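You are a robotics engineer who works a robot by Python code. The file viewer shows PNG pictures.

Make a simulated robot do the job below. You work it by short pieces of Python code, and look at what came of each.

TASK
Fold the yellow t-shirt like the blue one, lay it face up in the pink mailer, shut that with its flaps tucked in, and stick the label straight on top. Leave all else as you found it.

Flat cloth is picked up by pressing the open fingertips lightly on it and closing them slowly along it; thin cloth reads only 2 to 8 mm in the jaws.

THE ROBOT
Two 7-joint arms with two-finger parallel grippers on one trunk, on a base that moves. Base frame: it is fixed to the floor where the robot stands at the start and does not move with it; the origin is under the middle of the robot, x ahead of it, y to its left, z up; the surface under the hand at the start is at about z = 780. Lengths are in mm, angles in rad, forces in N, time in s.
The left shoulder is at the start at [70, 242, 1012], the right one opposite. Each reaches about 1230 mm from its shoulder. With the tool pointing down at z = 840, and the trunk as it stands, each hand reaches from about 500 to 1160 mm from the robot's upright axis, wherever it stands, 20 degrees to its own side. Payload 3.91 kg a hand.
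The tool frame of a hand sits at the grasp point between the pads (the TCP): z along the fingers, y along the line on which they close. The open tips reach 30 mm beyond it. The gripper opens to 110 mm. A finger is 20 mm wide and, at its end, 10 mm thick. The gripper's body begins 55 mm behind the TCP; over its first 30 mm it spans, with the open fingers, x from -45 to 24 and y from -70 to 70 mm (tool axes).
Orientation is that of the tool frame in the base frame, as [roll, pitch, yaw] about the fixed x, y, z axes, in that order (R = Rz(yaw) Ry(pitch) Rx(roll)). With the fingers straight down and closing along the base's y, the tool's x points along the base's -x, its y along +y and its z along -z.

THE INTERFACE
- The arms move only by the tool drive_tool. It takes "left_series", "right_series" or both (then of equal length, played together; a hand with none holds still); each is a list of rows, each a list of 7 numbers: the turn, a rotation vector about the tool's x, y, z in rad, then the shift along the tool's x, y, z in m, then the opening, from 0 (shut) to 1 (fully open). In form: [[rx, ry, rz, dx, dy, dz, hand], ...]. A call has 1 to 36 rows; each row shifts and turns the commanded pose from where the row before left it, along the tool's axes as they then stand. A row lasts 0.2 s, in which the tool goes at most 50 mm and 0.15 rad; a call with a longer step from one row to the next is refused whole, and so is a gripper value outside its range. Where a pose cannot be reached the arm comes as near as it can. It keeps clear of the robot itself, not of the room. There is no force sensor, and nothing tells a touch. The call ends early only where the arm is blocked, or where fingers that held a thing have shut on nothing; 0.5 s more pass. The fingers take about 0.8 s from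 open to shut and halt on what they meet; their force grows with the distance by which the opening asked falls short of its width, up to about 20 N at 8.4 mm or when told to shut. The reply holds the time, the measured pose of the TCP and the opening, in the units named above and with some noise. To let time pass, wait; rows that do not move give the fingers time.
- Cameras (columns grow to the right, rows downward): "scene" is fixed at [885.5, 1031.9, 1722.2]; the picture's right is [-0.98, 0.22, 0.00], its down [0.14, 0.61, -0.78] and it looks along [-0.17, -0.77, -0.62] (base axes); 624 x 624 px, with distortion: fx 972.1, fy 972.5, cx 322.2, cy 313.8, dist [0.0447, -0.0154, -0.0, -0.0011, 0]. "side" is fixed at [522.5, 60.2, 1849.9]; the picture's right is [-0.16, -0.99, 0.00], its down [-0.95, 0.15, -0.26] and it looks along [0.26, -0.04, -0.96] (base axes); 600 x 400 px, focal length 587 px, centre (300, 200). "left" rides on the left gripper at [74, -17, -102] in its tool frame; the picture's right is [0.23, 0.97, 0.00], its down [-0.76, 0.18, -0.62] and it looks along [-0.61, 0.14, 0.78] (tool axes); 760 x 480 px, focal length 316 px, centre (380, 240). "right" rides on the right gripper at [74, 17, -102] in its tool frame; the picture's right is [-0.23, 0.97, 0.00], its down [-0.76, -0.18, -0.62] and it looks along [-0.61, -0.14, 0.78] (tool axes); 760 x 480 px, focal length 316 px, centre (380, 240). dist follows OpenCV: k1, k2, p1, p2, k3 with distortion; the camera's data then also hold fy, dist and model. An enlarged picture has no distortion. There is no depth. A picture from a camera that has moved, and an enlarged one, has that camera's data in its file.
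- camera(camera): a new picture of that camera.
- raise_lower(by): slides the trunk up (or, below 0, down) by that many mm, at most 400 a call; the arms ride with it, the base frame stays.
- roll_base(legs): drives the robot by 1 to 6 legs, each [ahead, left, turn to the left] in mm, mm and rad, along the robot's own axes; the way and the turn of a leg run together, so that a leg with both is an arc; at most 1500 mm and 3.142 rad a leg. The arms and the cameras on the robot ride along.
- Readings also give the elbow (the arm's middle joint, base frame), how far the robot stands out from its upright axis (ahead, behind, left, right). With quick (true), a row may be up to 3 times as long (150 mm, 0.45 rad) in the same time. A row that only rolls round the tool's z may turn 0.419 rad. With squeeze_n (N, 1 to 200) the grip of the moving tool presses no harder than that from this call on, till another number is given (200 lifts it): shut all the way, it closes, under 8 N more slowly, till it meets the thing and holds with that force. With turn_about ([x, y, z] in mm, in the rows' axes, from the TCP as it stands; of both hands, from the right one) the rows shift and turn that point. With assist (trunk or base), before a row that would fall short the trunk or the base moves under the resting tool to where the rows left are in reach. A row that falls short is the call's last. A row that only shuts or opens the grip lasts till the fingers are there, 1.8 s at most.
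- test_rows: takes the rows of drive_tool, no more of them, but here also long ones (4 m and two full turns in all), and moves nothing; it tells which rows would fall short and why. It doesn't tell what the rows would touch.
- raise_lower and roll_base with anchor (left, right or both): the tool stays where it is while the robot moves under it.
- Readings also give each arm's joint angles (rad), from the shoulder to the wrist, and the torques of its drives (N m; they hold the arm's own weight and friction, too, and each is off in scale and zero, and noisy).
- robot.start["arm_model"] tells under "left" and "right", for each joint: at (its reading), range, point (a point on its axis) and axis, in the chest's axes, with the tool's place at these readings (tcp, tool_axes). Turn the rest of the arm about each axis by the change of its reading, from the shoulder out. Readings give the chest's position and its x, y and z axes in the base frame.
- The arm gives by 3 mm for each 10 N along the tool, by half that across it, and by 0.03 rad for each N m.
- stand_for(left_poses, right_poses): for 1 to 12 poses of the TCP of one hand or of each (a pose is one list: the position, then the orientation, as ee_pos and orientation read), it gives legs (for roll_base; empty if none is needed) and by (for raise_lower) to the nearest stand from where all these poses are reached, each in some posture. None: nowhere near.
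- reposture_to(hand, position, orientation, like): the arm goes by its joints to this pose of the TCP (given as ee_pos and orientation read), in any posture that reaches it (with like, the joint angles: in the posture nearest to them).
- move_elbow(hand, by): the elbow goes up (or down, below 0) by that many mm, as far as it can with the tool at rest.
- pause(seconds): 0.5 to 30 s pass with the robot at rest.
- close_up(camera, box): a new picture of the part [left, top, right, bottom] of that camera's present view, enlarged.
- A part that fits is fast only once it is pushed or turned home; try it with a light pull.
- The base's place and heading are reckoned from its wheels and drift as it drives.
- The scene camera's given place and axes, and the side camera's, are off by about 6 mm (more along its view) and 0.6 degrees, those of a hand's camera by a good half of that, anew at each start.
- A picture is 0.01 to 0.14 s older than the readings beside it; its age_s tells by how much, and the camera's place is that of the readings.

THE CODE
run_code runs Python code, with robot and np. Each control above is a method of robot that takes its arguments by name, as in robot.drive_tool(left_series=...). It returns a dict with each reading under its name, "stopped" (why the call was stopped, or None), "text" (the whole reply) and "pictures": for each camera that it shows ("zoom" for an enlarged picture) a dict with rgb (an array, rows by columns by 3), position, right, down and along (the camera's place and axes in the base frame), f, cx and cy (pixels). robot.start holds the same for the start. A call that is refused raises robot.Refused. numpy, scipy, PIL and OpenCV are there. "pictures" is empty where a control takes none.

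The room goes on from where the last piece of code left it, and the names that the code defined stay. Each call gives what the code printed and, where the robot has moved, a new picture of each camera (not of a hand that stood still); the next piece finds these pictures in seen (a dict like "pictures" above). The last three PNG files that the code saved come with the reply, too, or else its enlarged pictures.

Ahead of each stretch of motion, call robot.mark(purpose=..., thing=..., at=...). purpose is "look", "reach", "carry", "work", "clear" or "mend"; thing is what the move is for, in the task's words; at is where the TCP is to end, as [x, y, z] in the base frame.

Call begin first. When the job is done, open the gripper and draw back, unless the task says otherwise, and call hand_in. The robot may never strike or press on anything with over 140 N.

Request:
begin()

```text
The code runs in /workdir/runs/start0.
t: 0.0
left_ee_pos: [540.6, 436.2, 999.6]
left_orientation: [-3.142, 0.0, -3.142]
left_finger_gap: 110.0
left_joint angles: [2.4, 1.388, -2.063, 2.217, 1.874, -1.742, 0.82]
left_joint torques: [16.95, -20.97, 14.18, -4.67, -0.07, 0.17, 0.5]
left_elbow: [172.0, 768.0, 1097.0]
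right_ee_pos: [722.4, -158.1, 1020.3]
right_orientation: [-3.14, -0.002, -3.141]
right_finger_gap: 110.0
right_joint angles: [1.876, 0.761, -1.569, 1.866, -1.302, 1.705, -2.019]
right_joint torques: [39.64, -0.77, 20.26, -5.26, -0.11, -0.07, -0.16]
right_elbow: [468.0, -589.0, 1138.0]
trunk travel left (down, up): [-457.0, 483.0]
robot x, y, heading: [1.0, -0.1, 0.001]
stands out: [780.0, 270.0, 860.0, 670.0]
chest position: [7.8, 1.8, 1011.7]
chest axes: [[1.0, -0.0001, -0.0078], [0.0001, 1.0, -0.0018], [0.0078, 0.0018, 1.0]]
at 0 s; pictures: scene, right, left, side
```

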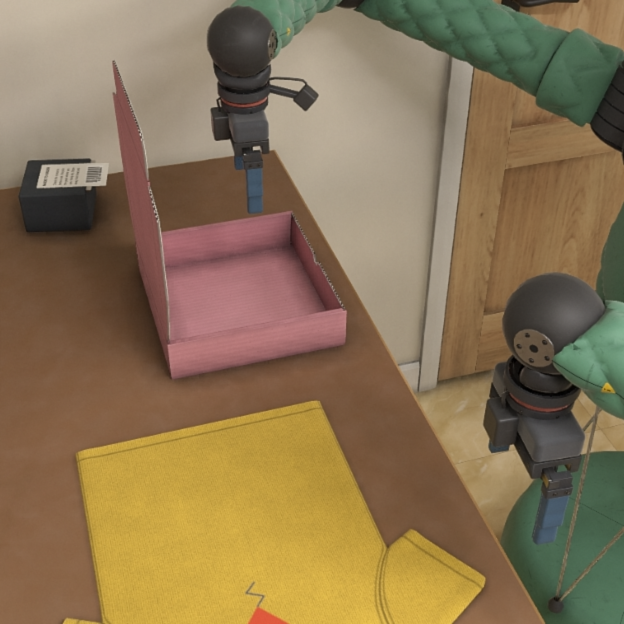

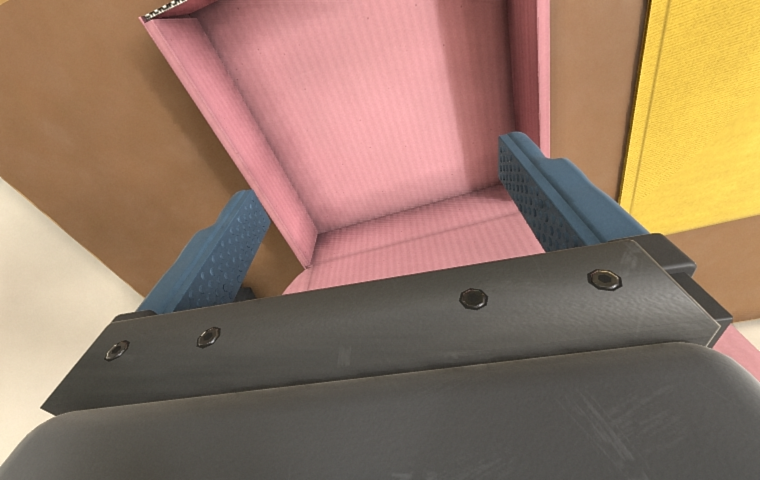

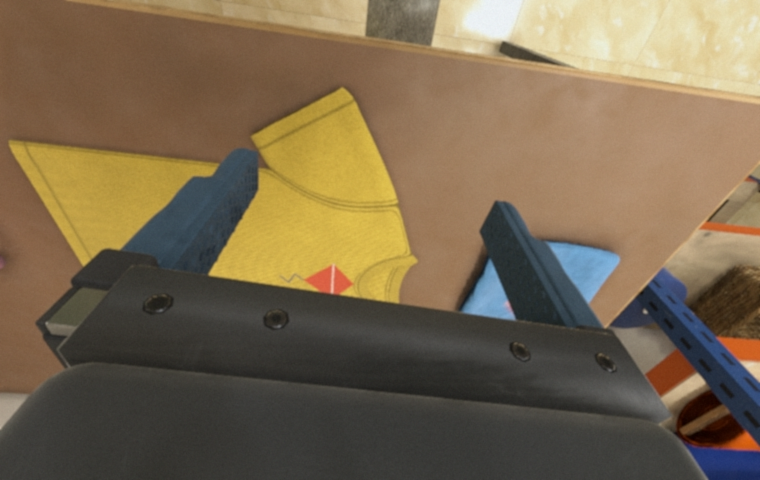

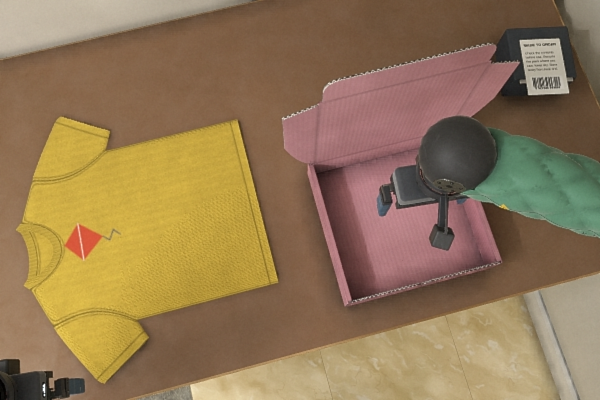

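```python
import numpy as np, json
from PIL import Image
print(robot.start.keys())
print({k:v for k,v in robot.start.items() if k not in('pictures','text')})
for k,p in robot.start['pictures'].items():
    print(k,{a:(b if a!='rgb' else b.shape) for a,b in p.items()})
def cu(cam,box,name):
    r=robot.close_up(camera=cam,box=box)
    p=r['pictures']['zoom']
    Image.fromarray(p['rgb']).save(name+'.png')
    return p
z1=cu('side',[270,20,600,330],'z1')
z2=cu('left',[440,200,660,340],'z2')
z3=cu('scene',[0,40,380,400],'z3')
print({a:(b if a!='rgb' else b.shape) for a,b in z1.items()})
```

```text
dict_keys(['stopped', 'text', 't', 'left_ee_pos', 'left_orientation', 'left_finger_gap', 'left_joint angles', 'left_joint torques', 'left_elbow', 'right_ee_pos', 'right_orientation', 'right_finger_gap', 'right_joint angles', 'right_joint torques', 'right_elbow', 'trunk travel left (down, up)', 'robot x, y, heading', 'stands out', 'chest position', 'chest axes', 'pictures', 'arm_model'])
{'stopped': None, 't': 0.0, 'left_ee_pos': [540.6, 436.2, 999.6], 'left_orientation': [-3.142, 0.0, -3.142], 'left_finger_gap': 110.0, 'left_joint angles': [2.4, 1.388, -2.063, 2.217, 1.874, -1.742, 0.82], 'left_joint torques': [16.95, -20.97, 14.18, -4.67, -0.07, 0.17, 0.5], 'left_elbow': [172.0, 768.0, 1097.0], 'right_ee_pos': [722.4, -158.1, 1020.3], 'right_orientation': [-3.14, -0.002, -3.141], 'right_finger_gap': 110.0, 'right_joint angles': [1.876, 0.761, -1.569, 1.866, -1.302, 1.705, -2.019], 'right_joint torques': [39.64, -0.77, 20.26, -5.26, -0.11, -0.07, -0.16], 'right_elbow': [468.0, -589.0, 1138.0], 'trunk travel left (down, up)': [-457.0, 483.0], 'robot x, y, heading': [1.0, -0.1, 0.001], 'stands out': [780.0, 270.0, 860.0, 670.0], 'chest position': [7.8, 1.8, 1011.7], 'chest axes':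 [[1.0, -0.0001, -0.0078], [0.0001, 1.0, -0.0018], [0.0078, 0.0018, 1.0]], 'arm_model': {'left': {'at': [2.4, 1.38666, -2.0635, 2.21604, 1.87431, -1.74149, 0.81996], 'range': [[-1.15192, 2.96706], [-0.40143, 2.56563], [-2.56563, 2.56563], [0.03491, 2.51327], [-2.86234, 2.86234], [-2.00713, 2.00713], [-3.00197, 3.00197]], 'point': [[62.1, 154.0, 1.5], [62.1, 240.7, 1.7], [82.0, 400.1, 24.0], [163.0, 766.2, 88.3], [294.5, 676.6, 128.0], [522.1, 432.1, 188.4], [522.9, 432.2, 133.4]], 'axis': [[0.0, -1.0, -0.0018], [-0.7427, -0.0012, 0.6697], [-0.1226, -0.9829, -0.1378], [0.3429, 0.0883, -0.9352], [-0.6704, 0.7204, -0.1778], [-0.7304, -0.6829, -0.0128], [-0.0148, -0.0029, 0.9999]], 'slides': [False, False, False, False, False, False, False], 'tcp': [524.9, 432.6, -1.6], 'tool_axes': [[-0.9999, -0.0009, -0.0148], [-0.001, 1.0, 0.0029], [0.0148, 0.0029, -0.9999]]}, 'right': {'at': [1.87588, 0.76166, -1.56853, 1.86541, -1.30132, 1.70571, -2.02022], 'range': [[-1.15192, 2.96706], [-0.40143, 2.56563], [-2.56563, 2.56563], [0.03491, 2.51327], [-2.86234, 2.86234], [-2.00713, 2.00713], [-3.00197, 3.00197]], 'point': [[62.1, -157.7, 0.9], [62.1, -244.3, 0.8], [173.9, -356.4, 36.7], [458.9, -590.9, 128.5], [558.7, -465.1, 161.4], [703.9, -162.1, 209.7], [704.7, -162.0, 154.7]], 'axis': [[0.0, -1.0, -0.0018], [0.3077, 0.0017, -0.9515], [0.6886, -0.6905, 0.2214], [-0.3092, -0.0034, 0.951], [0.4278, 0.8926, 0.1423], [-0.901, 0.4336, -0.0114], [0.0136, 0.002, -0.9999]], 'slides': [False, False, False, False, False, False, False], 'tcp': [706.5, -161.7, 19.8], 'tool_axes': [[-0.9999, -0.0009, -0.0136], [-0.0009, 1.0, 0.002], [0.0136, 0.002, -0.9999]]}}}
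scene {'position': array([ 885.5, 1031.9, 1722.2]), 'right': array([-0.9755,  0.2198,  0.    ]), 'down': array([ 0.1364,  0.6054, -0.7841]), 'along': array([-0.1724, -0.765 , -0.6206]), 'f': 972.1, 'cx': 322.2, 'cy': 313.8, 'fy': 972.5, 'dist': array([ 0.0447, -0.0154, -0.    , -0.0011,  0.    ]), 'model': 'radial', 'age_s': 0.099, 'rgb': (624, 624, 3)}
right {'position': array([ 647.8, -141.4, 1121.9]), 'right': array([ 0.2255,  0.9742, -0.0026]), 'down': array([ 0.7629, -0.1749,  0.6224]), 'along': array([ 0.6059, -0.1424, -0.7827]), 'f': 315.7, 'cx': 380.0, 'cy': 240.0, 'age_s': 0.023, 'rgb': (480, 760, 3)}
left {'position': array([ 465.9,  419.4, 1101.1]), 'right': array([-0.2288,  0.9735, -0.0014]), 'down': array([0.7614, 0.1799, 0.6228]), 'along': array([ 0.6066,  0.1414, -0.7823]), 'f': 315.7, 'cx': 380.0, 'cy': 240.0, 'age_s': 0.041, 'rgb': (480, 760, 3)}
side {'position': array([ 522.5,   60.2, 1849.9]), 'right': array([-0.1568, -0.9876,  0.    ]), 'down': array([-0.9528,  0.1513, -0.2632]), 'along': array([ 0.2599, -0.0413, -0.9647]), 'f': 587.0, 'cx': 300.0, 'cy': 200.0, 'age_s': 0.07, 'rgb': (400, 600, 3)}
{'position': array([ 522.5,   60.2, 1849.9]), 'right': array([-0.1568, -0.9876,  0.    ]), 'down': array([-0.9528,  0.1513, -0.2632]), 'along': array([ 0.2599, -0.0413, -0.9647]), 'f': 757.4, 'cx': 212.9, 'cy': 232.3, 'age_s': 0.07, 'rgb': (400, 600, 3)}
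at 0 s; pictures: z1.png, z2.png, z3.png
```

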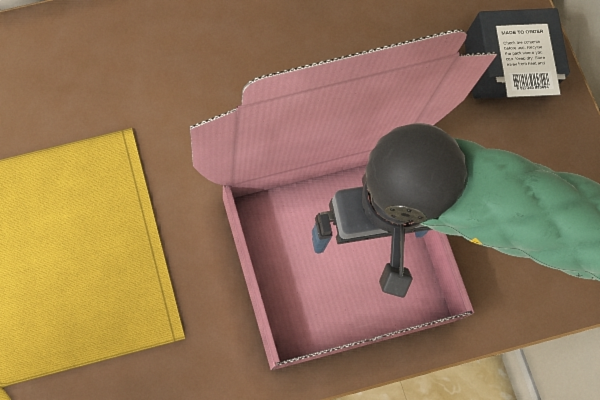

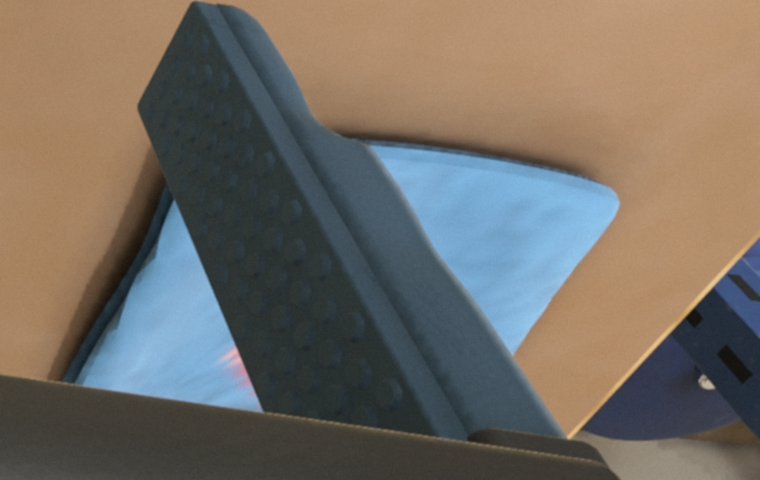

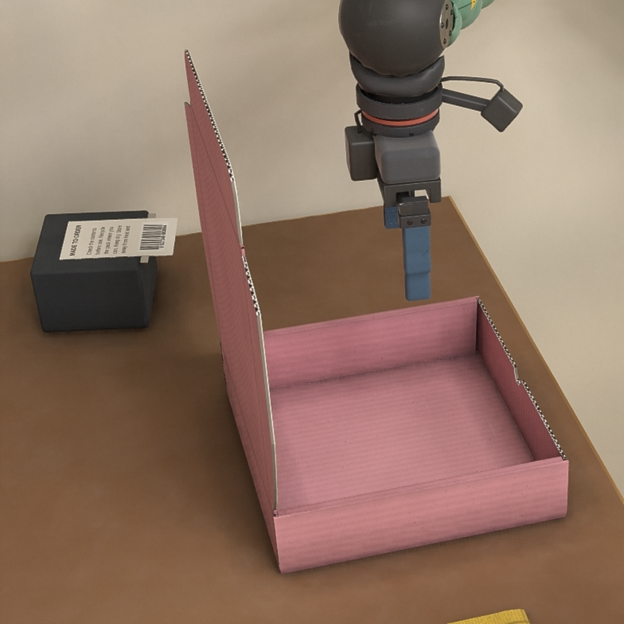

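```python
z1=cu('side',[275,40,400,180],'z1')
z2=cu('side',[440,10,600,120],'z2')
z3=cu('side',[290,210,520,330],'z3')
```

```text
at 0 s; pictures: z1.png, z2.png, z3.png
```

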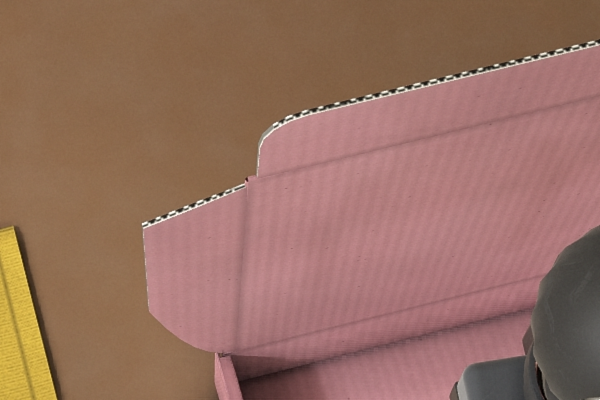

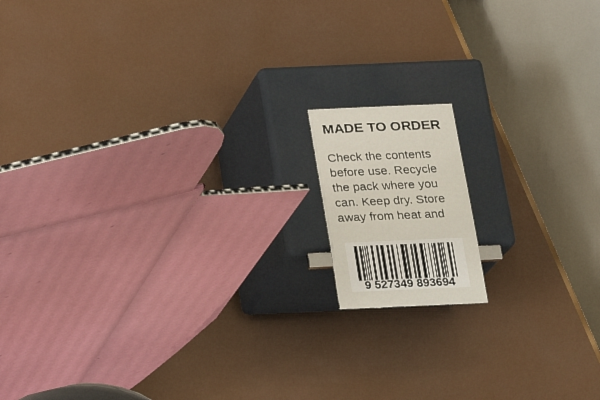

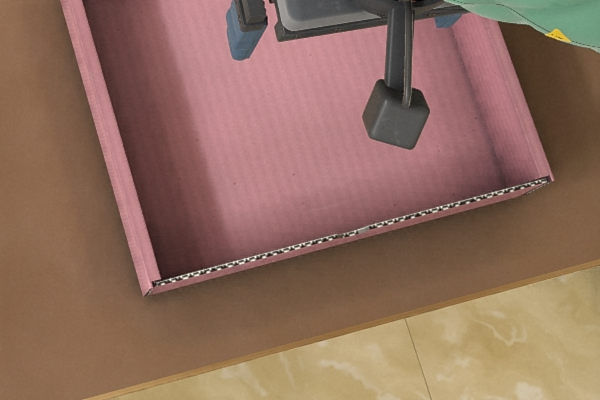

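```python
z4=cu('scene',[100,50,260,210],'z4')
z5=cu('scene',[130,190,360,390],'z5')
z6=cu('scene',[10,130,130,250],'z6')
```

```text
at 0 s; pictures: z4.png, z5.png, z6.png
```

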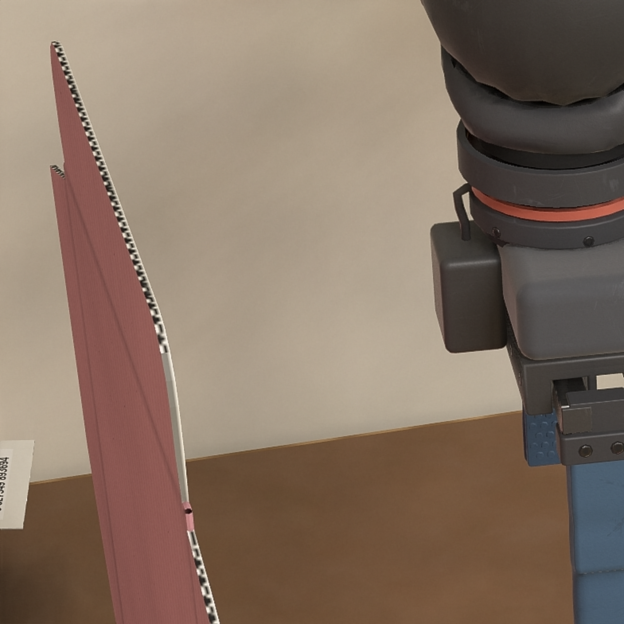

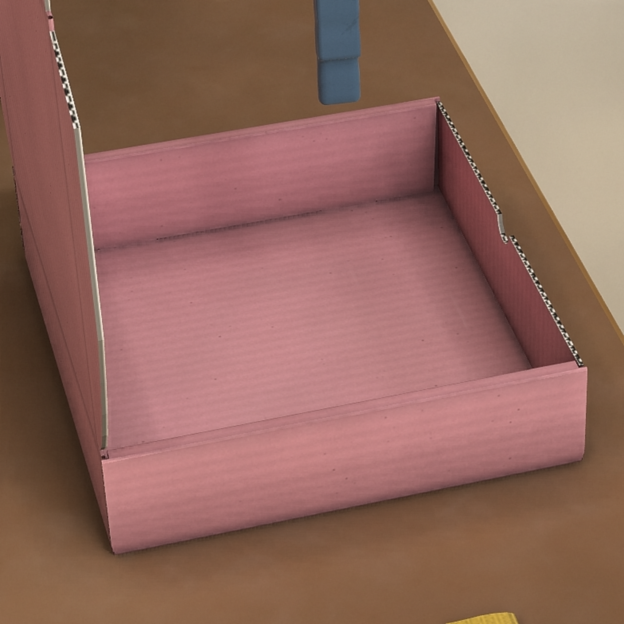

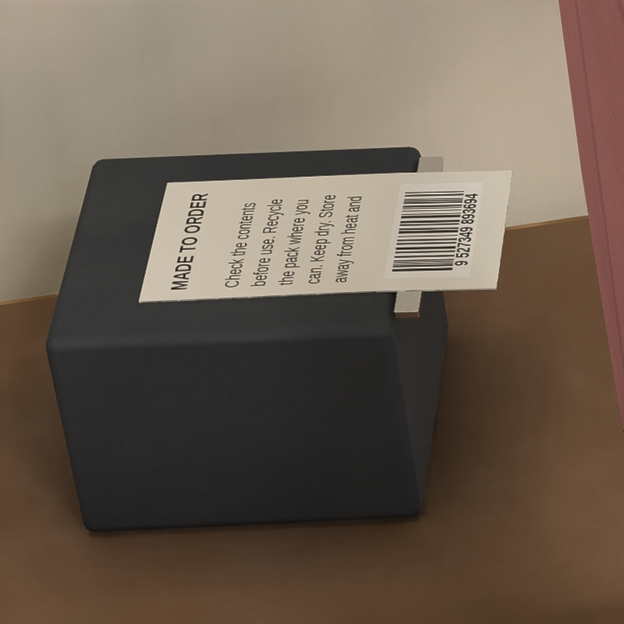

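```python
import cv2
from scipy.spatial.transform import Rotation as Rot
np.set_printoptions(precision=1,suppress=True,linewidth=160)
def ray(p,u,v):
    fy=p.get('fy',p['f'])
    x=(u-p['cx'])/p['f']; y=(v-p['cy'])/fy
    if 'dist' in p and p['dist'] is not None:
        K=np.array([[p['f'],0,p['cx']],[0,fy,p['cy']],[0,0,1.]])
        x,y=cv2.undistortPoints(np.array([[[u,v]]],float),K,np.array(p['dist'],float))[0,0]
    d=x*np.array(p['right'])+y*np.array(p['down'])+np.array(p['along'])
    return np.array(p['position'],float),d/np.linalg.norm(d)
def bp(p,u,v,z):
    o,d=ray(p,u,v); return o+d*(z-o[2])/d[2]
def proj(p,X):
    X=np.array(X,float)-p['position']
    x=X@p['right']/(X@p['along']); y=X@p['down']/(X@p['along'])
    if 'dist' in p and p['dist'] is not None:
        k1,k2,p1,p2,k3=p['dist']; r2=x*x+y*y; c=1+k1*r2+k2*r2*r2+k3*r2**3
        x,y=x*c+2*p1*x*y+p2*(r2+2*x*x), y*c+p1*(r2+2*y*y)+2*p2*x*y
    return np.array([p['cx']+p['f']*x,p['cy']+p.get('fy',p['f'])*y])
def tri(*obs):
    A=np.zeros((3,3));b=np.zeros(3);rs=[]
    for p,u,v in obs:
        o,d=ray(p,u,v);M=np.eye(3)-np.outer(d,d);A+=M;b+=M@o;rs.append((o,M))
    X=np.linalg.solve(A,b)
    return X,[round(float(np.linalg.norm(M@(X-o))),1) for o,M in rs]
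S0=robot.start['pictures']; sc,sd,L0,R0=S0['scene'],S0['side'],S0['left'],S0['right']
print('hem near',tri((sc,320,402),(sd,277,283),(L0,9,141)))
print('hem far',tri((sc,77,452),(sd,237,120)))
print('sleeve a',tri((sc,412,530),(sd,148,337),(L0,251,135)))
print('sleeve b',tri((sc,485,580),(sd,104,383),(L0,345,88)))
print('box FL top',tri((z5,586,367),(z3,146,294)))
print('box FR top',tri((z5,438,98),(z3,552,178)))
print('box BL top',tri((z5,103,459),(z1,215,354)))
print('lid L top',tri((z4,188,510),(z1,247,178)))
print('flapL tip',tri((z5,76,127),(z1,143,226)))
print('flapR tip',tri((z4,53,167),(z2,309,186)))
print('lid R top',tri((z4,65,165),(z2,201,185)))
for a,b in [((166,183),(452,104)),((139,302),(308,110)),((497,289),(339,309)),((513,170),(487,303))]:
    print('label',tri((z6,*a),(z2,*b)))
for n,(u,v) in dict(hemN=(277,283),hemF=(237,120),pitF=(107,150),slFa=(110,131),slFb=(61,117),shF=(33,181),neckF=(17,227),neckN=(25,286),shN=(52,323),slNb=(104,383),slNa=(148,337),pitN=(137,318),kite=(82,241)).items():
    print(n,bp(sd,u,v,780))
for n,(u,v) in dict(blueNL=(618,256),blueR=(462,310),blueN=(545,241)).items():
    print(n,bp(L0,u,v,795))
```

```text
hem near (array([668.1,  79. , 790. ]), [6.2, 6.7, 2.5])
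hem far (array([993.3, 108. , 796.2]), [9.1, 9.1])
sleeve a (array([607.9, 317.5, 788.1]), [5.6, 4.7, 1.8])
sleeve b (array([544. , 401.3, 783.4]), [6.9, 6.1, 2.5])
box FL top (array([603.4, -31.7, 857. ]), [7.2, 7.2])
box FR top (array([ 632., -305.,  860.]), [3.9, 3.9])
box BL top (array([860.5,  -8.5, 858.7]), [7.3, 7.3])
lid L top (array([ 860.6,  -20.5, 1109.3]), [5.4, 5.4])
flapL tip (array([ 855.9,   31.5, 1082.5]), [5.9, 5.9])
flapR tip (array([ 888.6, -320.1, 1087.7]), [5.4, 5.4])
lid R top (array([ 883.8, -266.9, 1112.8]), [5.6, 5.6])
label (array([1024.6, -510. ,  877.1]), [7.9, 7.9])
label (array([1033.3, -436.8,  875.7]), [7.8, 7.8])
label (array([ 922.1, -423.8,  874.5]), [6.7, 6.7])
label (array([ 912.9, -496.6,  876.5]), [6.7, 6.7])
hemN [662.7  80.3 780. ]
hemF [990.8 111.  780. ]
pitF [968.3 367.4 780. ]
slFa [1006.8  358.8  780. ]
slFb [1051.4  451.7  780. ]
shF [927.6 511.1 780. ]
neckF [842.  544.1 780. ]
neckN [729.1 533.2 780. ]
shN [655.2 487.9 780. ]
slNb [538.1 403.3 780. ]
slNa [604.  320.6 780. ]
pitN [640.2 337.1 780. ]
kite [796.3 425.9 780. ]
blueNL [658.4 779.5 795. ]
blueR [805.9 625.6 795. ]
blueN [657.7 674.4 795. ]
at 0 s; pictures: none, as the robot has not moved
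```

```python
y1=cu('side',[0,190,150,310],'y1')
y2=cu('side',[0,100,300,400],'y2')
y3=cu('left',[230,70,450,310],'y3')
```

```text
at 0 s; pictures: y1.png, y2.png, y3.png
```

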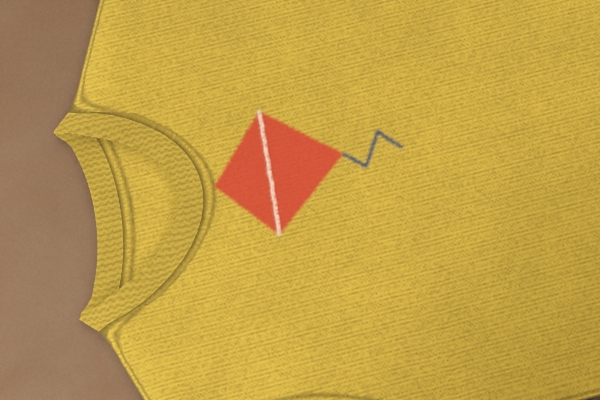

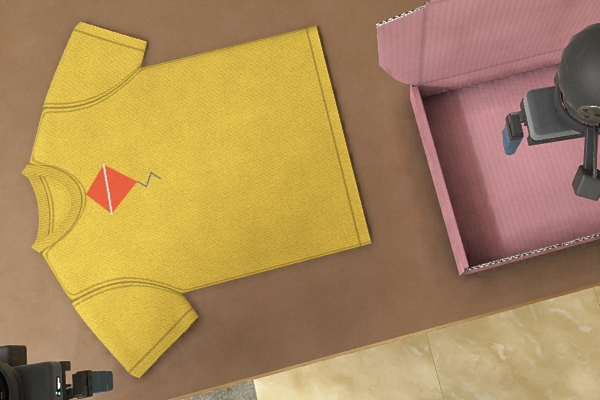

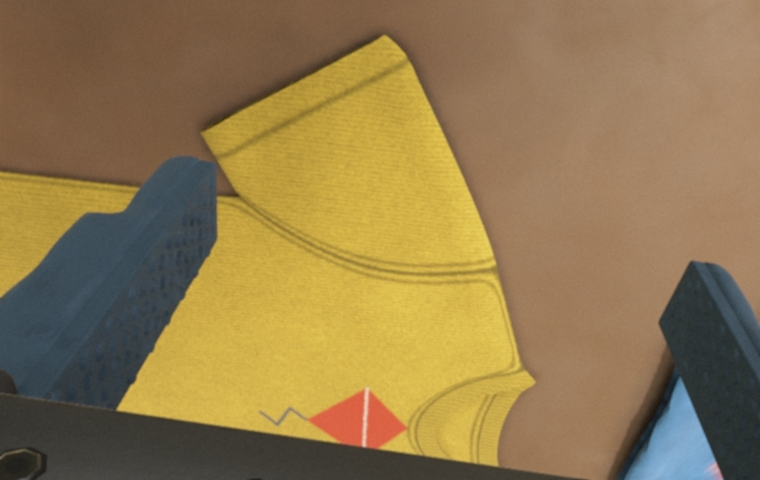

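```python
RD=np.array([[-1,0,0],[0,1,0],[0,0,-1.]])   # fingers down, closing along y
def Rz(a): return Rot.from_euler('z',a,degrees=True).as_matrix()
def Ry(a): return Rot.from_euler('y',a,degrees=True).as_matrix()
def Rx(a): return Rot.from_euler('x',a,degrees=True).as_matrix()
def pose_of(r,h): return np.array(r[h+'_ee_pos'],float),Rot.from_euler('xyz',r[h+'_orientation']).as_matrix()
CMD={h:[*pose_of(robot.start,h),1.0] for h in('left','right')}
LAST=robot.start
def rows_from(h,poses):
    p,R,g=CMD[h]; rows=[]
    for p2,R2,g2 in poses:
        rv=Rot.from_matrix(R.T@R2).as_rotvec(); d=R.T@(np.array(p2,float)-p)/1000
        rows.append([*map(float,rv),*map(float,d),float(np.clip(g2,0,1))]); p,R=np.array(p2,float),R2
    return rows
def interp(a,b,t):
    rv=Rot.from_matrix(a[1].T@b[1]).as_rotvec()
    return (np.array(a[0],float)*(1-t)+np.array(b[0],float)*t, a[1]@Rot.from_rotvec(rv*t).as_matrix(), a[2]*(1-t)+b[2]*t)
def nrows(a,b,v=45,w=0.14):
    return max(1,int(np.ceil(max(np.linalg.norm(np.array(a[0])-np.array(b[0]))/v,Rot.from_matrix(a[1].T@b[1]).magnitude()/w))))
def seg(a,b,n=None,v=45,w=0.14):
    n=n or nrows(a,b,v,w); return [interp(a,b,(i+1)/n) for i in range(n)]
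def show(r):
    for h in('left','right'):
        p,R=pose_of(r,h)
        print(h,p,'err',p-CMD[h][0],'rot err %.3f'%Rot.from_matrix(R.T@CMD[h][1]).magnitude(),'gap',r[h+'_finger_gap'],'q',r[h+'_joint angles'])
    print('t',r['t'],'stopped',r['stopped'])
def play(left=None,right=None,quiet=False,**kw):
    global LAST
    n=max(len(left or []),len(right or []))
    P={h:(s+[s[-1]]*(n-len(s))) for h,s in(('left',left),('right',right)) if s}
    for i in range(0,n,36):
        args={h+'_series':rows_from(h,s[i:i+36]) for h,s in P.items()}
        r=robot.drive_tool(**args,**kw); LAST=r
        for h,s in P.items():
            e=s[i:i+36][-1]; CMD[h]=[np.array(e[0],float),e[1],e[2]]
        if r['stopped']:
            print('STOPPED',r['text']); break
    if not quiet: show(r)
    return r
def test(left=None,right=None):
    args={h+'_series':rows_from(h,s) for h,s in(('left',left),('right',right)) if s}
    r=robot.test_rows(**args); print(r['text']); return r
tgt=(np.array([670,680,1000.]),RD,1.0)
path=seg(CMD['left'],tgt)
test(left=path)
robot.mark(purpose='look',thing='blue t-shirt',at=[670,680,1000])
r=play(left=path)
print(r['text'])
```

```text
every row is in reach
left [ 669.3  678.5 1001.2] err [-0.7 -1.5  1.2] rot err 0.003 gap 110.0 q [2.337, 1.381, -2.107, 1.665, 1.723, -1.772, 0.264]
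right [ 722.3 -157.8 1020. ] err [-0.1  0.3 -0.3] rot err 0.002 gap 110.0 q [1.876, 0.763, -1.569, 1.866, -1.3, 1.707, -2.021]
t 2.7 stopped None
t: 2.7
left_ee_pos: [669.3, 678.5, 1001.2]
left_orientation: [-3.14, -0.002, -3.14]
left_finger_gap: 110.0
left_joint angles: [2.337, 1.381, -2.107, 1.665, 1.723, -1.772, 0.264]
left_joint torques: [20.25, -24.17, 16.7, -1.1, -0.04, 0.13, 0.56]
left_elbow: [180.0, 767.0, 1091.0]
right_ee_pos: [722.3, -157.8, 1020.0]
right_orientation: [-3.138, -0.003, -3.141]
right_finger_gap: 110.0
right_joint angles: [1.876, 0.763, -1.569, 1.866, -1.3, 1.707, -2.021]
right_joint torques: [39.96, -0.81, 20.49, -5.25, -0.1, -0.11, -0.19]
right_elbow: [467.0, -589.0, 1137.0]
left joints allow a turn about the tool's z of: [3.142, -2.618]
trunk travel left (down, up): [-457.0, 483.0]
robot x, y, heading: [1.0, -0.1, 0.001]
stands out: [780.0, 270.0, 850.0, 670.0]
chest position: [8.2, 2.6, 1011.2]
chest axes: [[1.0, -0.0002, -0.0081], [0.0001, 1.0, -0.0025], [0.0081, 0.0025, 1.0]]
at 3 s; pictures: scene, left, side
```

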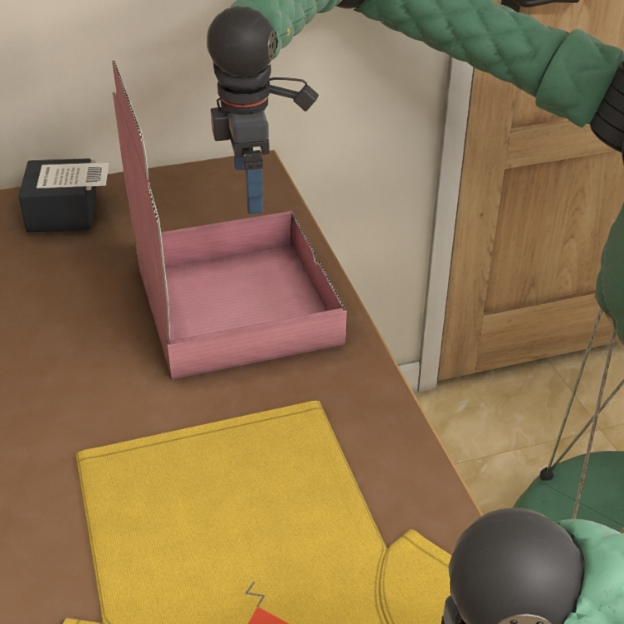

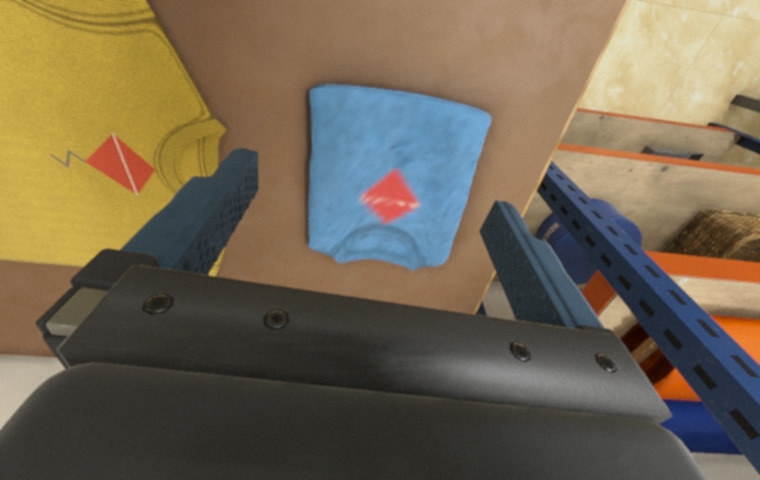

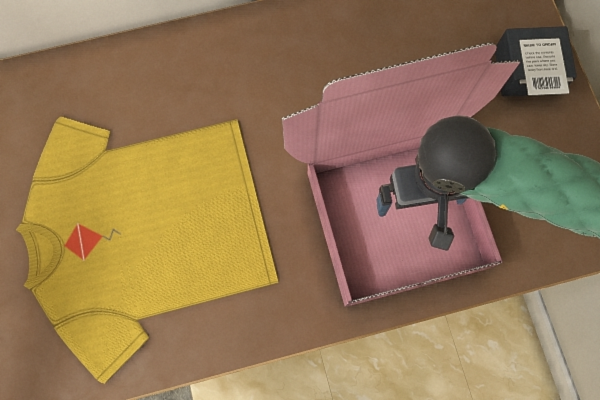

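```python
L1=seen['left']
b1=cu('left',[280,70,520,290],'b1')
b2=cu('left',[290,170,470,285],'b2')
b3=cu('left',[290,70,400,170],'b3')
for z in(785,795,805):
    P=[bp(L1,u,v,z) for u,v in[(310,86),(492,113),(447,264),(309,248),(333,260),(414,269),(390,196)]]
    print(z,np.array(P)[:,:2].tolist().__repr__()[:0],[p[:2] for p in P])
    print('  w',np.linalg.norm(P[0]-P[1]),np.linalg.norm(P[2]-P[3]),'l',np.linalg.norm(P[0]-P[3]),np.linalg.norm(P[1]-P[2]))
print('kite tail pt',tri((L1,86,161),(L0,305,280)))
print('kite near',tri((L1,113,134),(L0,334,264)))
print('neck near',tri((L1,227,131),(L0,417,261)))
print('blue NL',tri((L1,492,115),(L0,619,256)))
```

```text
785  [array([678.2, 614.1]), array([661.9, 788.9]), array([860.5, 817.7]), array([875.3, 631.3]), array([889.1, 665. ]), array([879.9, 776.6]), array([774.8, 715.3])]
  w 175.605438814286 186.9947728775228 l 197.8289657129567 200.6647474045159
795  [array([675.6, 615.6]), array([659.8, 784.9]), array([852.1, 812.8]), array([866.5, 632.3]), array([879.8, 664.9]), array([870.9, 773. ]), array([769.1, 713.7])]
  w 170.07977994662434 181.1107334540639 l 191.60401399134068 194.35056403747646
805  [array([673. , 617.1]), array([657.7, 780.9]), array([843.7, 807.9]), array([857.6, 633.3]), array([870.6, 664.7]), array([862. , 769.4]), array([763.4, 712. ])]
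  w 164.5541210789628 175.22669403060502 l 185.3790622697247 188.03638067043687
kite tail pt (array([805.9, 389. , 786.7]), [0.9, 0.9])
kite near (array([767.8, 424.6, 785.1]), [1.4, 1.4])
neck near (array([740.7, 535.1, 779.8]), [1.2, 1.2])
blue NL (array([662.6, 788.6, 788.2]), [0.3, 0.3])
at 3 s; pictures: b1.png, b2.png, b3.png
```

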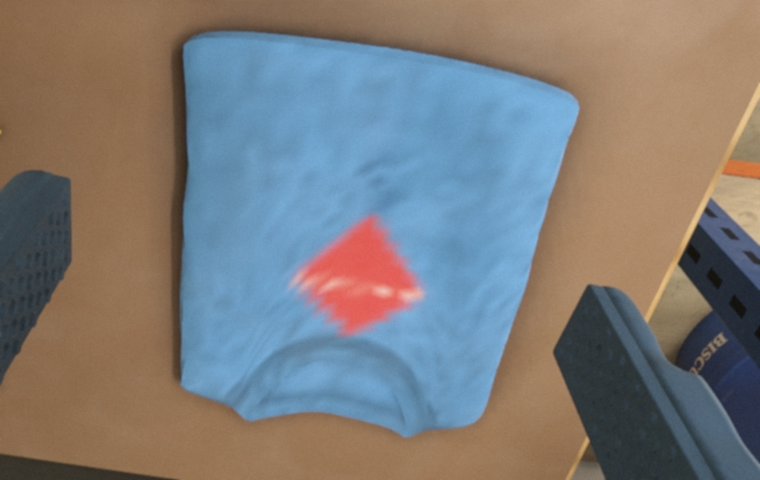

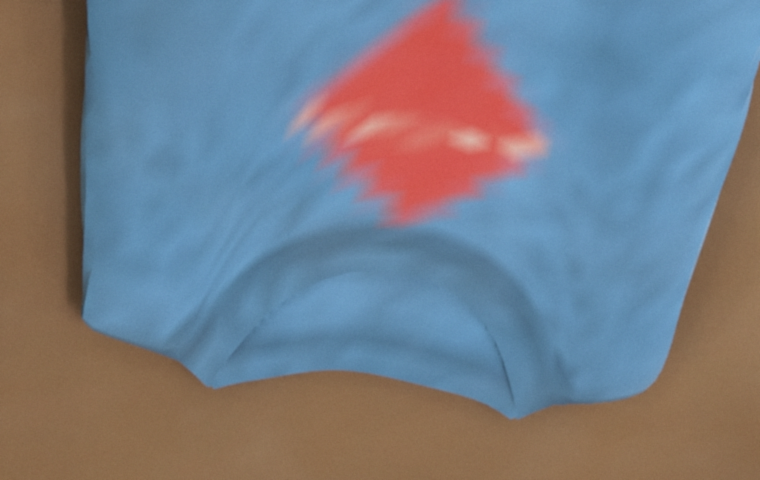

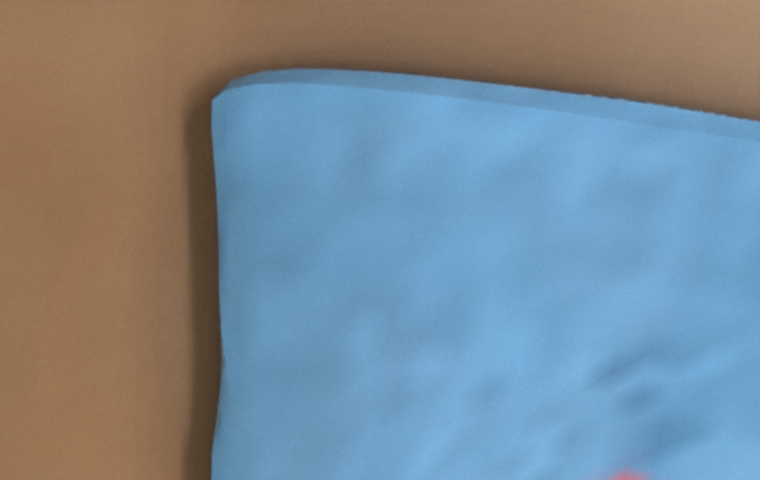

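```python
c1=cu('scene',[280,370,360,450],'c1')
c2=cu('scene',[200,130,304,234],'c2')
c3=cu('side',[365,170,485,250],'c3')
```

```text
at 3 s; pictures: c1.png, c2.png, c3.png
```

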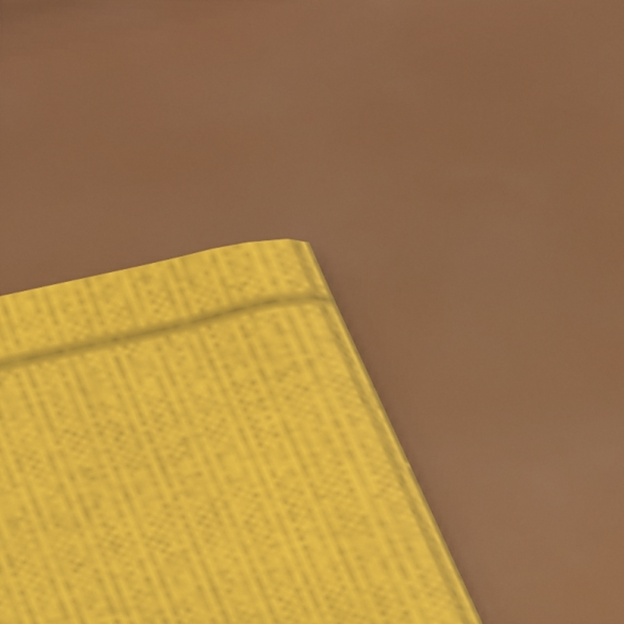

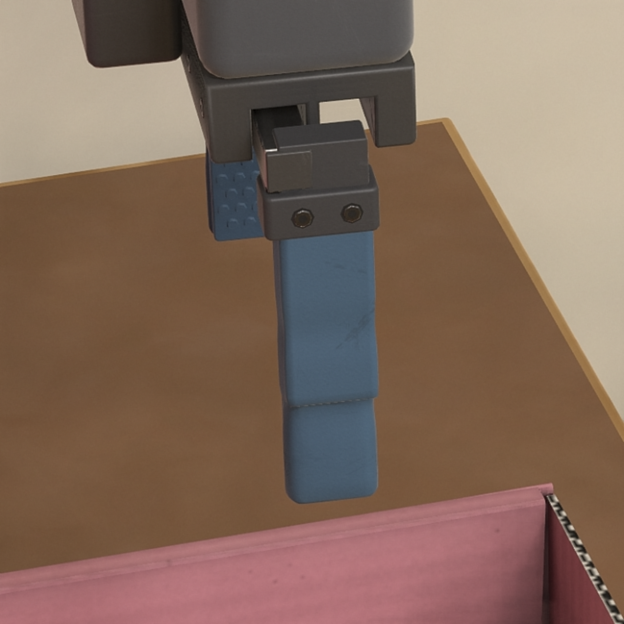

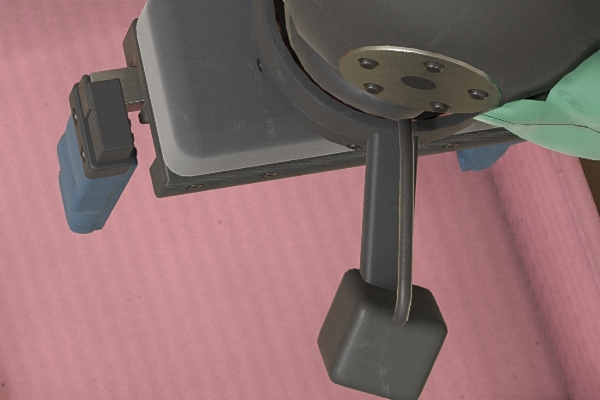

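```python
def projN(p,X):
    X=X-np.array(p['position']); zz=X@np.array(p['along'])
    x=X@np.array(p['right'])/zz; y=X@np.array(p['down'])/zz
    if p.get('dist') is not None:
        k1,k2,p1,p2,k3=p['dist']; r2=x*x+y*y; c=1+k1*r2+k2*r2*r2+k3*r2**3
        x,y=x*c+2*p1*x*y+p2*(r2+2*x*x), y*c+p1*(r2+2*y*y)+2*p2*x*y
    u=p['cx']+p['f']*x; v=p['cy']+p.get('fy',p['f'])*y
    u=np.where(zz>0,u,-1e4)
    return u,v
def ortho(p,x0,x1,y0,y1,z,s=1.0,name=None,grid=50):
    xs=np.arange(x1,x0,-1/s); ys=np.arange(y1,y0,-1/s)
    Y,X=np.meshgrid(ys,xs); P=np.stack([X,Y,np.full_like(X,z)],-1)
    u,v=projN(p,P)
    im=cv2.remap(np.ascontiguousarray(p['rgb']),u.astype(np.float32),v.astype(np.float32),cv2.INTER_CUBIC)
    if grid:
        ov=im.copy()
        for x in range(int(np.ceil(x0/grid))*grid,int(x1),grid):
            r=int(round((x1-x)*s)); cv2.line(ov,(0,r),(im.shape[1],r),(255,255,255),1)
        for y in range(int(np.ceil(y0/grid))*grid,int(y1),grid):
            c=int(round((y1-y)*s)); cv2.line(ov,(c,0),(c,im.shape[0]),(255,255,255),1)
        im=cv2.addWeighted(im,.75,ov,.25,0)
        for x in range(int(np.ceil(x0/grid))*grid,int(x1),grid):
            cv2.putText(im,str(x),(2,int((x1-x)*s)-2),0,.38,(255,255,255),1)
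        for y in range(int(np.ceil(y0/grid))*grid,int(y1),grid):
            cv2.putText(im,str(y),(int((y1-y)*s)+2,12),0,.38,(255,255,255),1)
    if name: Image.fromarray(im).save(name+'.png')
    return im
ortho(sd,430,1300,-600,680,783,0.9,'o1')
ortho(L1,430,1300,100,900,783,0.9,'o2')
R1=robot.camera(camera='right')['pictures']['right']
c4=cu('right',[100,0,620,300],'c4')
```

```text
at 3 s; pictures: o1.png, o2.png, c4.png
```

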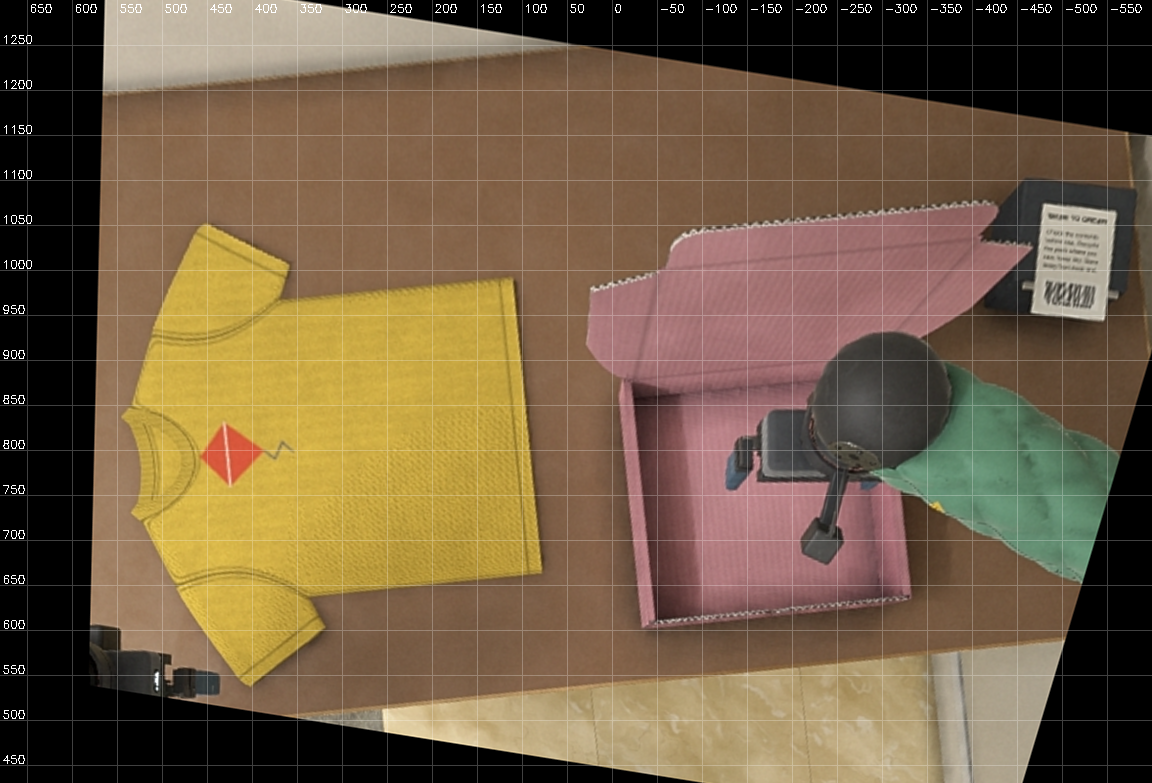

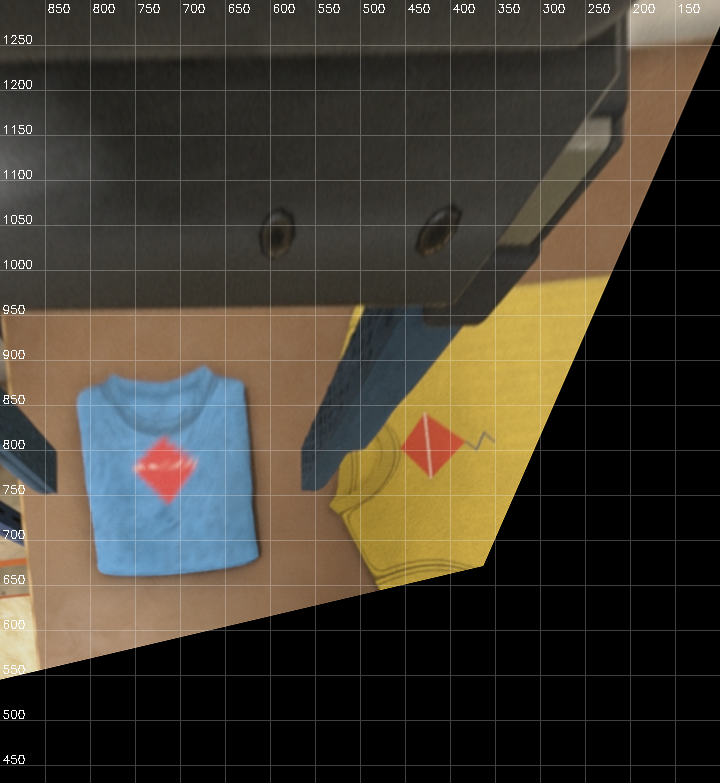

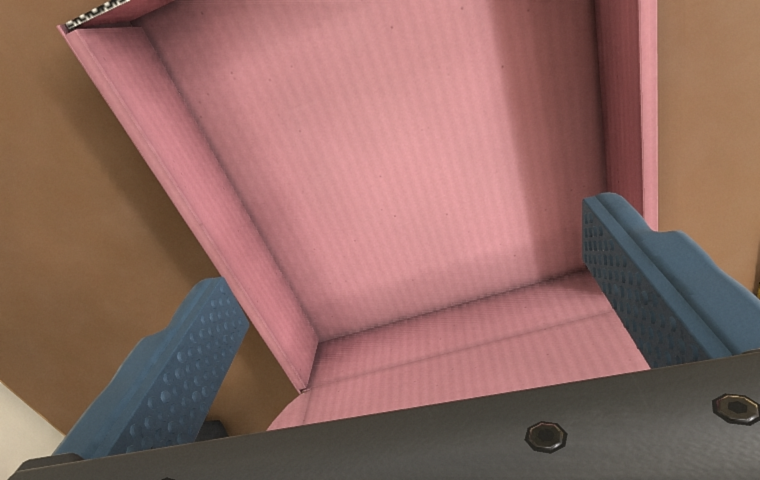

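```python
from scipy.optimize import least_squares
CAL={k:np.zeros(6) for k in('side','scene','left','right')}
def corr(p,cam,c=None):
    c=CAL[cam] if c is None else c
    B=np.stack([p['right'],p['down'],p['along']],1).astype(float)
    q=dict(p); q['position']=np.array(p['position'],float)+B@c[:3]
    B2=B@Rot.from_rotvec(np.radians(c[3:])).as_matrix()
    q['right'],q['down'],q['along']=B2.T
    return q
pl0,Rl0=pose_of(robot.start,'left'); pr0,Rr0=pose_of(LAST,'right')
KN=[ # cam, pic, u, v, world point, sigma mm
 ('right',c4,583,198,pr0+Rr0@[10,55,30],1),('right',c4,583,262,pr0+Rr0@[-10,55,30],1),
 ('right',c4,222,277,pr0+Rr0@[10,-55,30],1),('right',c4,249,317,pr0+Rr0@[-10,-55,30],1),
 ('left',y3,216,161,pl0+Rl0@[10,-55,30],1),('left',y3,216,238,pl0+Rl0@[-10,-55,30],1),
 ('left',y3,692,261,pl0+Rl0@[10,55,30],1),('left',y3,659,322,pl0+Rl0@[-10,55,30],1),
 ('scene',c2,333,499,pr0+Rr0@[0,65,30],1.2),('side',c3,87,232,pr0+Rr0@[10,60,30],1.2)]
PT={
 'hemN':[('scene',c1,309,241),('side',y2,371,243),('left',L0,9,141)],
 'hemF':[('scene',sc,77,452),('side',y2,318,26)],
 'slNa':[('scene',sc,412,530),('side',y2,198,313),('left',y3,202,132)],
 'slNb':[('scene',sc,486,580),('side',y2,138,378),('left',y3,386,35)],
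 'kiteT':[('scene',sc,258,607),('side',y1,343,154),('left',y3,309,419),('left',L1,86,161)],
 'kiteN':[('side',y1,279,235),('left',y3,367,388),('left',L1,113,134)],
 'kiteF':[('side',y1,259,111),('left',L1,137,195)],
 'kiteU':[('side',y1,216,186),('left',y3,408,428),('left',L1,155,170)],
 'neckN':[('side',y1,80,319),('left',y3,536,381),('left',L1,227,131)],
 'bFL':[('scene',z5,587,367),('side',z3,145,296)],
 'bFR':[('scene',z5,439,97),('side',z3,553,180),('right',c4,57,25)],
 'bBL':[('scene',z5,102,460),('side',z1,215,354)],
 'bFRfloor':[('scene',z5,436,191),('right',c4,141,26)],
 'lidL':[('scene',z4,188,510),('side',z1,247,178)],
 'flapL':[('scene',z5,76,127),('side',z1,143,226)],
 'flapR':[('scene',z4,53,167),('side',z2,309,186)],
 'lidR':[('scene',z4,65,165),('side',z2,201,185)],
 'lab1':[('scene',z6,166,183),('side',z2,452,104)],'lab2':[('scene',z6,139,302),('side',z2,308,110)],
 'lab3':[('scene',z6,497,289),('side',z2,339,309)],'lab4':[('scene',z6,513,170),('side',z2,487,303)]}
ZP={'hemN':782,'hemF':782,'slNa':782,'slNb':782,'kiteT':784,'kiteN':784,'kiteF':784,'kiteU':784,'neckN':782,'bFRfloor':783}
cams=list(CAL); names=list(PT)
X0=np.array([tri(*[o[1:] for o in PT[n]])[0] for n in names])
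def perp(p,u,v,X):
    o,d=ray(p,u,v); w=X-o; e=w-d*(w@d); return e
def res(x):
    C={k:x[6*i:6*i+6] for i,k in enumerate(cams)}; X=x[24:].reshape(-1,3); r=[]
    for k in cams:
        s=np.array([3.5,3.5,6,.35,.35,.35])*(1 if k in('side','scene') else .55); r+=list(C[k]/s)
    for cam,p,u,v,W,s in KN: r+=list(perp(corr(p,cam,C[cam]),u,v,W)/s)
    for n,W in zip(names,X):
        for cam,p,u,v in PT[n]: r+=list(perp(corr(p,cam,C[cam]),u,v,W)/(0.7 if p['f']>1200 else 1.3))
        if n in ZP: r.append((W[2]-ZP[n])/2.5)
    return np.array(r)
sol=least_squares(res,np.r_[np.zeros(24),X0.ravel()],loss='soft_l1')
for i,k in enumerate(cams): CAL[k]=sol.x[6*i:6*i+6]; print(k,np.round(CAL[k],2).tolist())
W={n:w for n,w in zip(names,sol.x[24:].reshape(-1,3))}
for n in names: print(n,W[n],[round(float(np.linalg.norm(perp(corr(p,c),u,v,W[n]))),1) for c,p,u,v in PT[n]])
print([round(float(np.linalg.norm(perp(corr(p,c),u,v,Wp))),1) for c,p,u,v,Wp,s in KN])
```

```text
side [2.07, 1.21, -3.07, 0.38, -0.06, 0.29]
scene [1.12, 1.13, 2.37, -0.31, 0.13, -0.57]
left [0.18, -0.61, 1.25, -0.01, -0.11, 0.48]
right [3.32, 3.68, 6.3, 0.02, 0.01, -0.02]
hemN [668.7  77.1 782.6] [0.2, 0.4, 0.5]
hemF [997.9 105.4 782.7] [0.2, 0.2]
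slNa [609.4 318.8 782.8] [2.1, 4.7, 0.3]
slNb [544.  403.8 781.4] [0.6, 0.4, 1.1]
kiteT [806.4 386.3 782.5] [0.2, 0.2, 0.9, 0.5]
kiteN [766.4 423.9 783.6] [0.1, 0.4, 0.6]
kiteF [838.5 430.5 783.8] [0.1, 0.3]
kiteU [799.7 457.1 783.2] [0.2, 0.6, 0.6]
neckN [738.2 535.5 780.6] [0.2, 0.7, 1.4]
bFL [603.9 -30.6 848.6] [2.1, 3.4]
bFR [ 631.4 -311.1  845.4] [0.3, 0.4, 0.3]
bBL [863.7  -9.6 846.7] [0.5, 0.5]
bFRfloor [ 636.  -300.9  783.3] [0.3, 1.6]
lidL [ 864.   -22.7 1099.2] [0.3, 0.3]
flapL [ 859.    30.3 1073. ] [0.2, 0.2]
flapR [ 893.1 -329.6 1072.5] [0.3, 0.3]
lidR [ 888.2 -275.1 1098.7] [0.0, 0.0]
lab1 [1031.5 -524.   856.3] [0.3, 0.3]
lab2 [1040.  -448.5  856.2] [0.0, 0.0]
lab3 [ 926.8 -434.5  855.7] [0.2, 0.2]
lab4 [ 917.8 -509.6  856.4] [0.1, 0.1]
[0.3, 0.4, 0.9, 3.4, 0.4, 0.8, 0.7, 0.7, 1.1, 1.1]
at 3 s; pictures: none, as the robot has not moved
```

```python
L0c,L1c=corr(L0,'left'),corr(L1,'left')
d1=cu('left',[520,0,760,300],'d1')
for u,v in[(548,175),(650,295),(755,410)]:
    print('L1 post',[bp(L1c,u,v,z) for z in(0,400,800)])
for u,v in[(652,280),(755,415)]:
    print('L0 post',[bp(L0c,u,v,z) for z in(0,400,800)])
print('black',bp(L0c,502,45,0),bp(L0c,570,66,0),bp(L1c,733,100,0),bp(L1c,715,125,0))
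print('orange beams',[bp(L1c,u,v,z) for u,v in[(580,110),(725,127)] for z in(100,300)])
print('table left edge',bp(L1c,628,0,780),bp(L1c,477,312,780),'near edge',bp(L0c,70,2,780),bp(L0c,758,98,780))
for z in(788,795):
    bc=corr(b1,'left')
    P=np.array([bp(bc,u,v,z) for u,v in[(183,42),(579,100),(484,420),(181,386),(248,420),(408,436),(380,47),(291,288),(425,293)]])
    print(z,P[:,:2].round(0).tolist(),'w',np.linalg.norm(P[0]-P[1]),np.linalg.norm(P[2]-P[3]),'L',np.linalg.norm(P[6]-(P[4]+P[5])/2),'collar',np.linalg.norm(P[4]-P[5]),'kite',np.linalg.norm(P[7]-P[8]))
print([ (proj(c4,pr0+Rr0@np.array(q))) for q in([10,55,30],[-10,55,30],[10,-55,30],[-10,-55,30])])
```

```text
L1 post [array([ 996.3, 1416. ,    0. ]), array([ 850.6, 1142.1,  400. ]), array([704.9, 868.3, 800. ])]
L1 post [array([1496. , 2304.9,    0. ]), array([1168.8, 1708.2,  400. ]), array([ 841.6, 1111.6,  800. ])]
L1 post [array([2462. , 4100.9,    0. ]), array([1784., 2852.,  400.]), array([1106. , 1603.1,  800. ])]
L0 post [array([1271.2, 1990.7,    0. ]), array([ 978.4, 1419.3,  400. ]), array([685.6, 847.8, 800. ])]
L0 post [array([2410.9, 3950.3,    0. ]), array([1703.6, 2666.1,  400. ]), array([ 996.2, 1382. ,  800. ])]
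black [513.6 806.8   0. ] [ 518.4 1037.9    0. ] [ 616.3 1864.4    0. ] [ 697.2 1877.2    0. ]
orange beams [array([ 741.6, 1324.2,  100. ]), array([ 712.3, 1191.9,  300. ]), array([ 686.1, 1803.2,  100. ]), array([ 668. , 1575.3,  300. ])]
table left edge [557.1 860.5 780. ] [952.9 902.  780. ] near edge [529.7 178.1 780. ] [465.9 790.9 780. ]
788 [[680.0, 616.0], [665.0, 789.0], [856.0, 815.0], [869.0, 631.0], [888.0, 673.0], [879.0, 773.0], [663.0, 697.0], [788.0, 682.0], [776.0, 752.0]] w 173.79069688668176 184.99125432653707 L 221.78815952333946 collar 100.44427016004845 kite 71.43574092623416
795 [[678.0, 617.0], [663.0, 786.0], [850.0, 812.0], [863.0, 631.0], [881.0, 673.0], [873.0, 771.0], [662.0, 696.0], [784.0, 681.0], [772.0, 750.0]] w 169.90947153223698 180.85988964761611 L 216.83501851246646 collar 98.20107271025581 kite 69.84038390273807
[array([585.5, 218. ]), array([585.1, 276. ]), array([242.8, 290.5]), array([267.7, 337.7])]
at 3 s; pictures: d1.png
```

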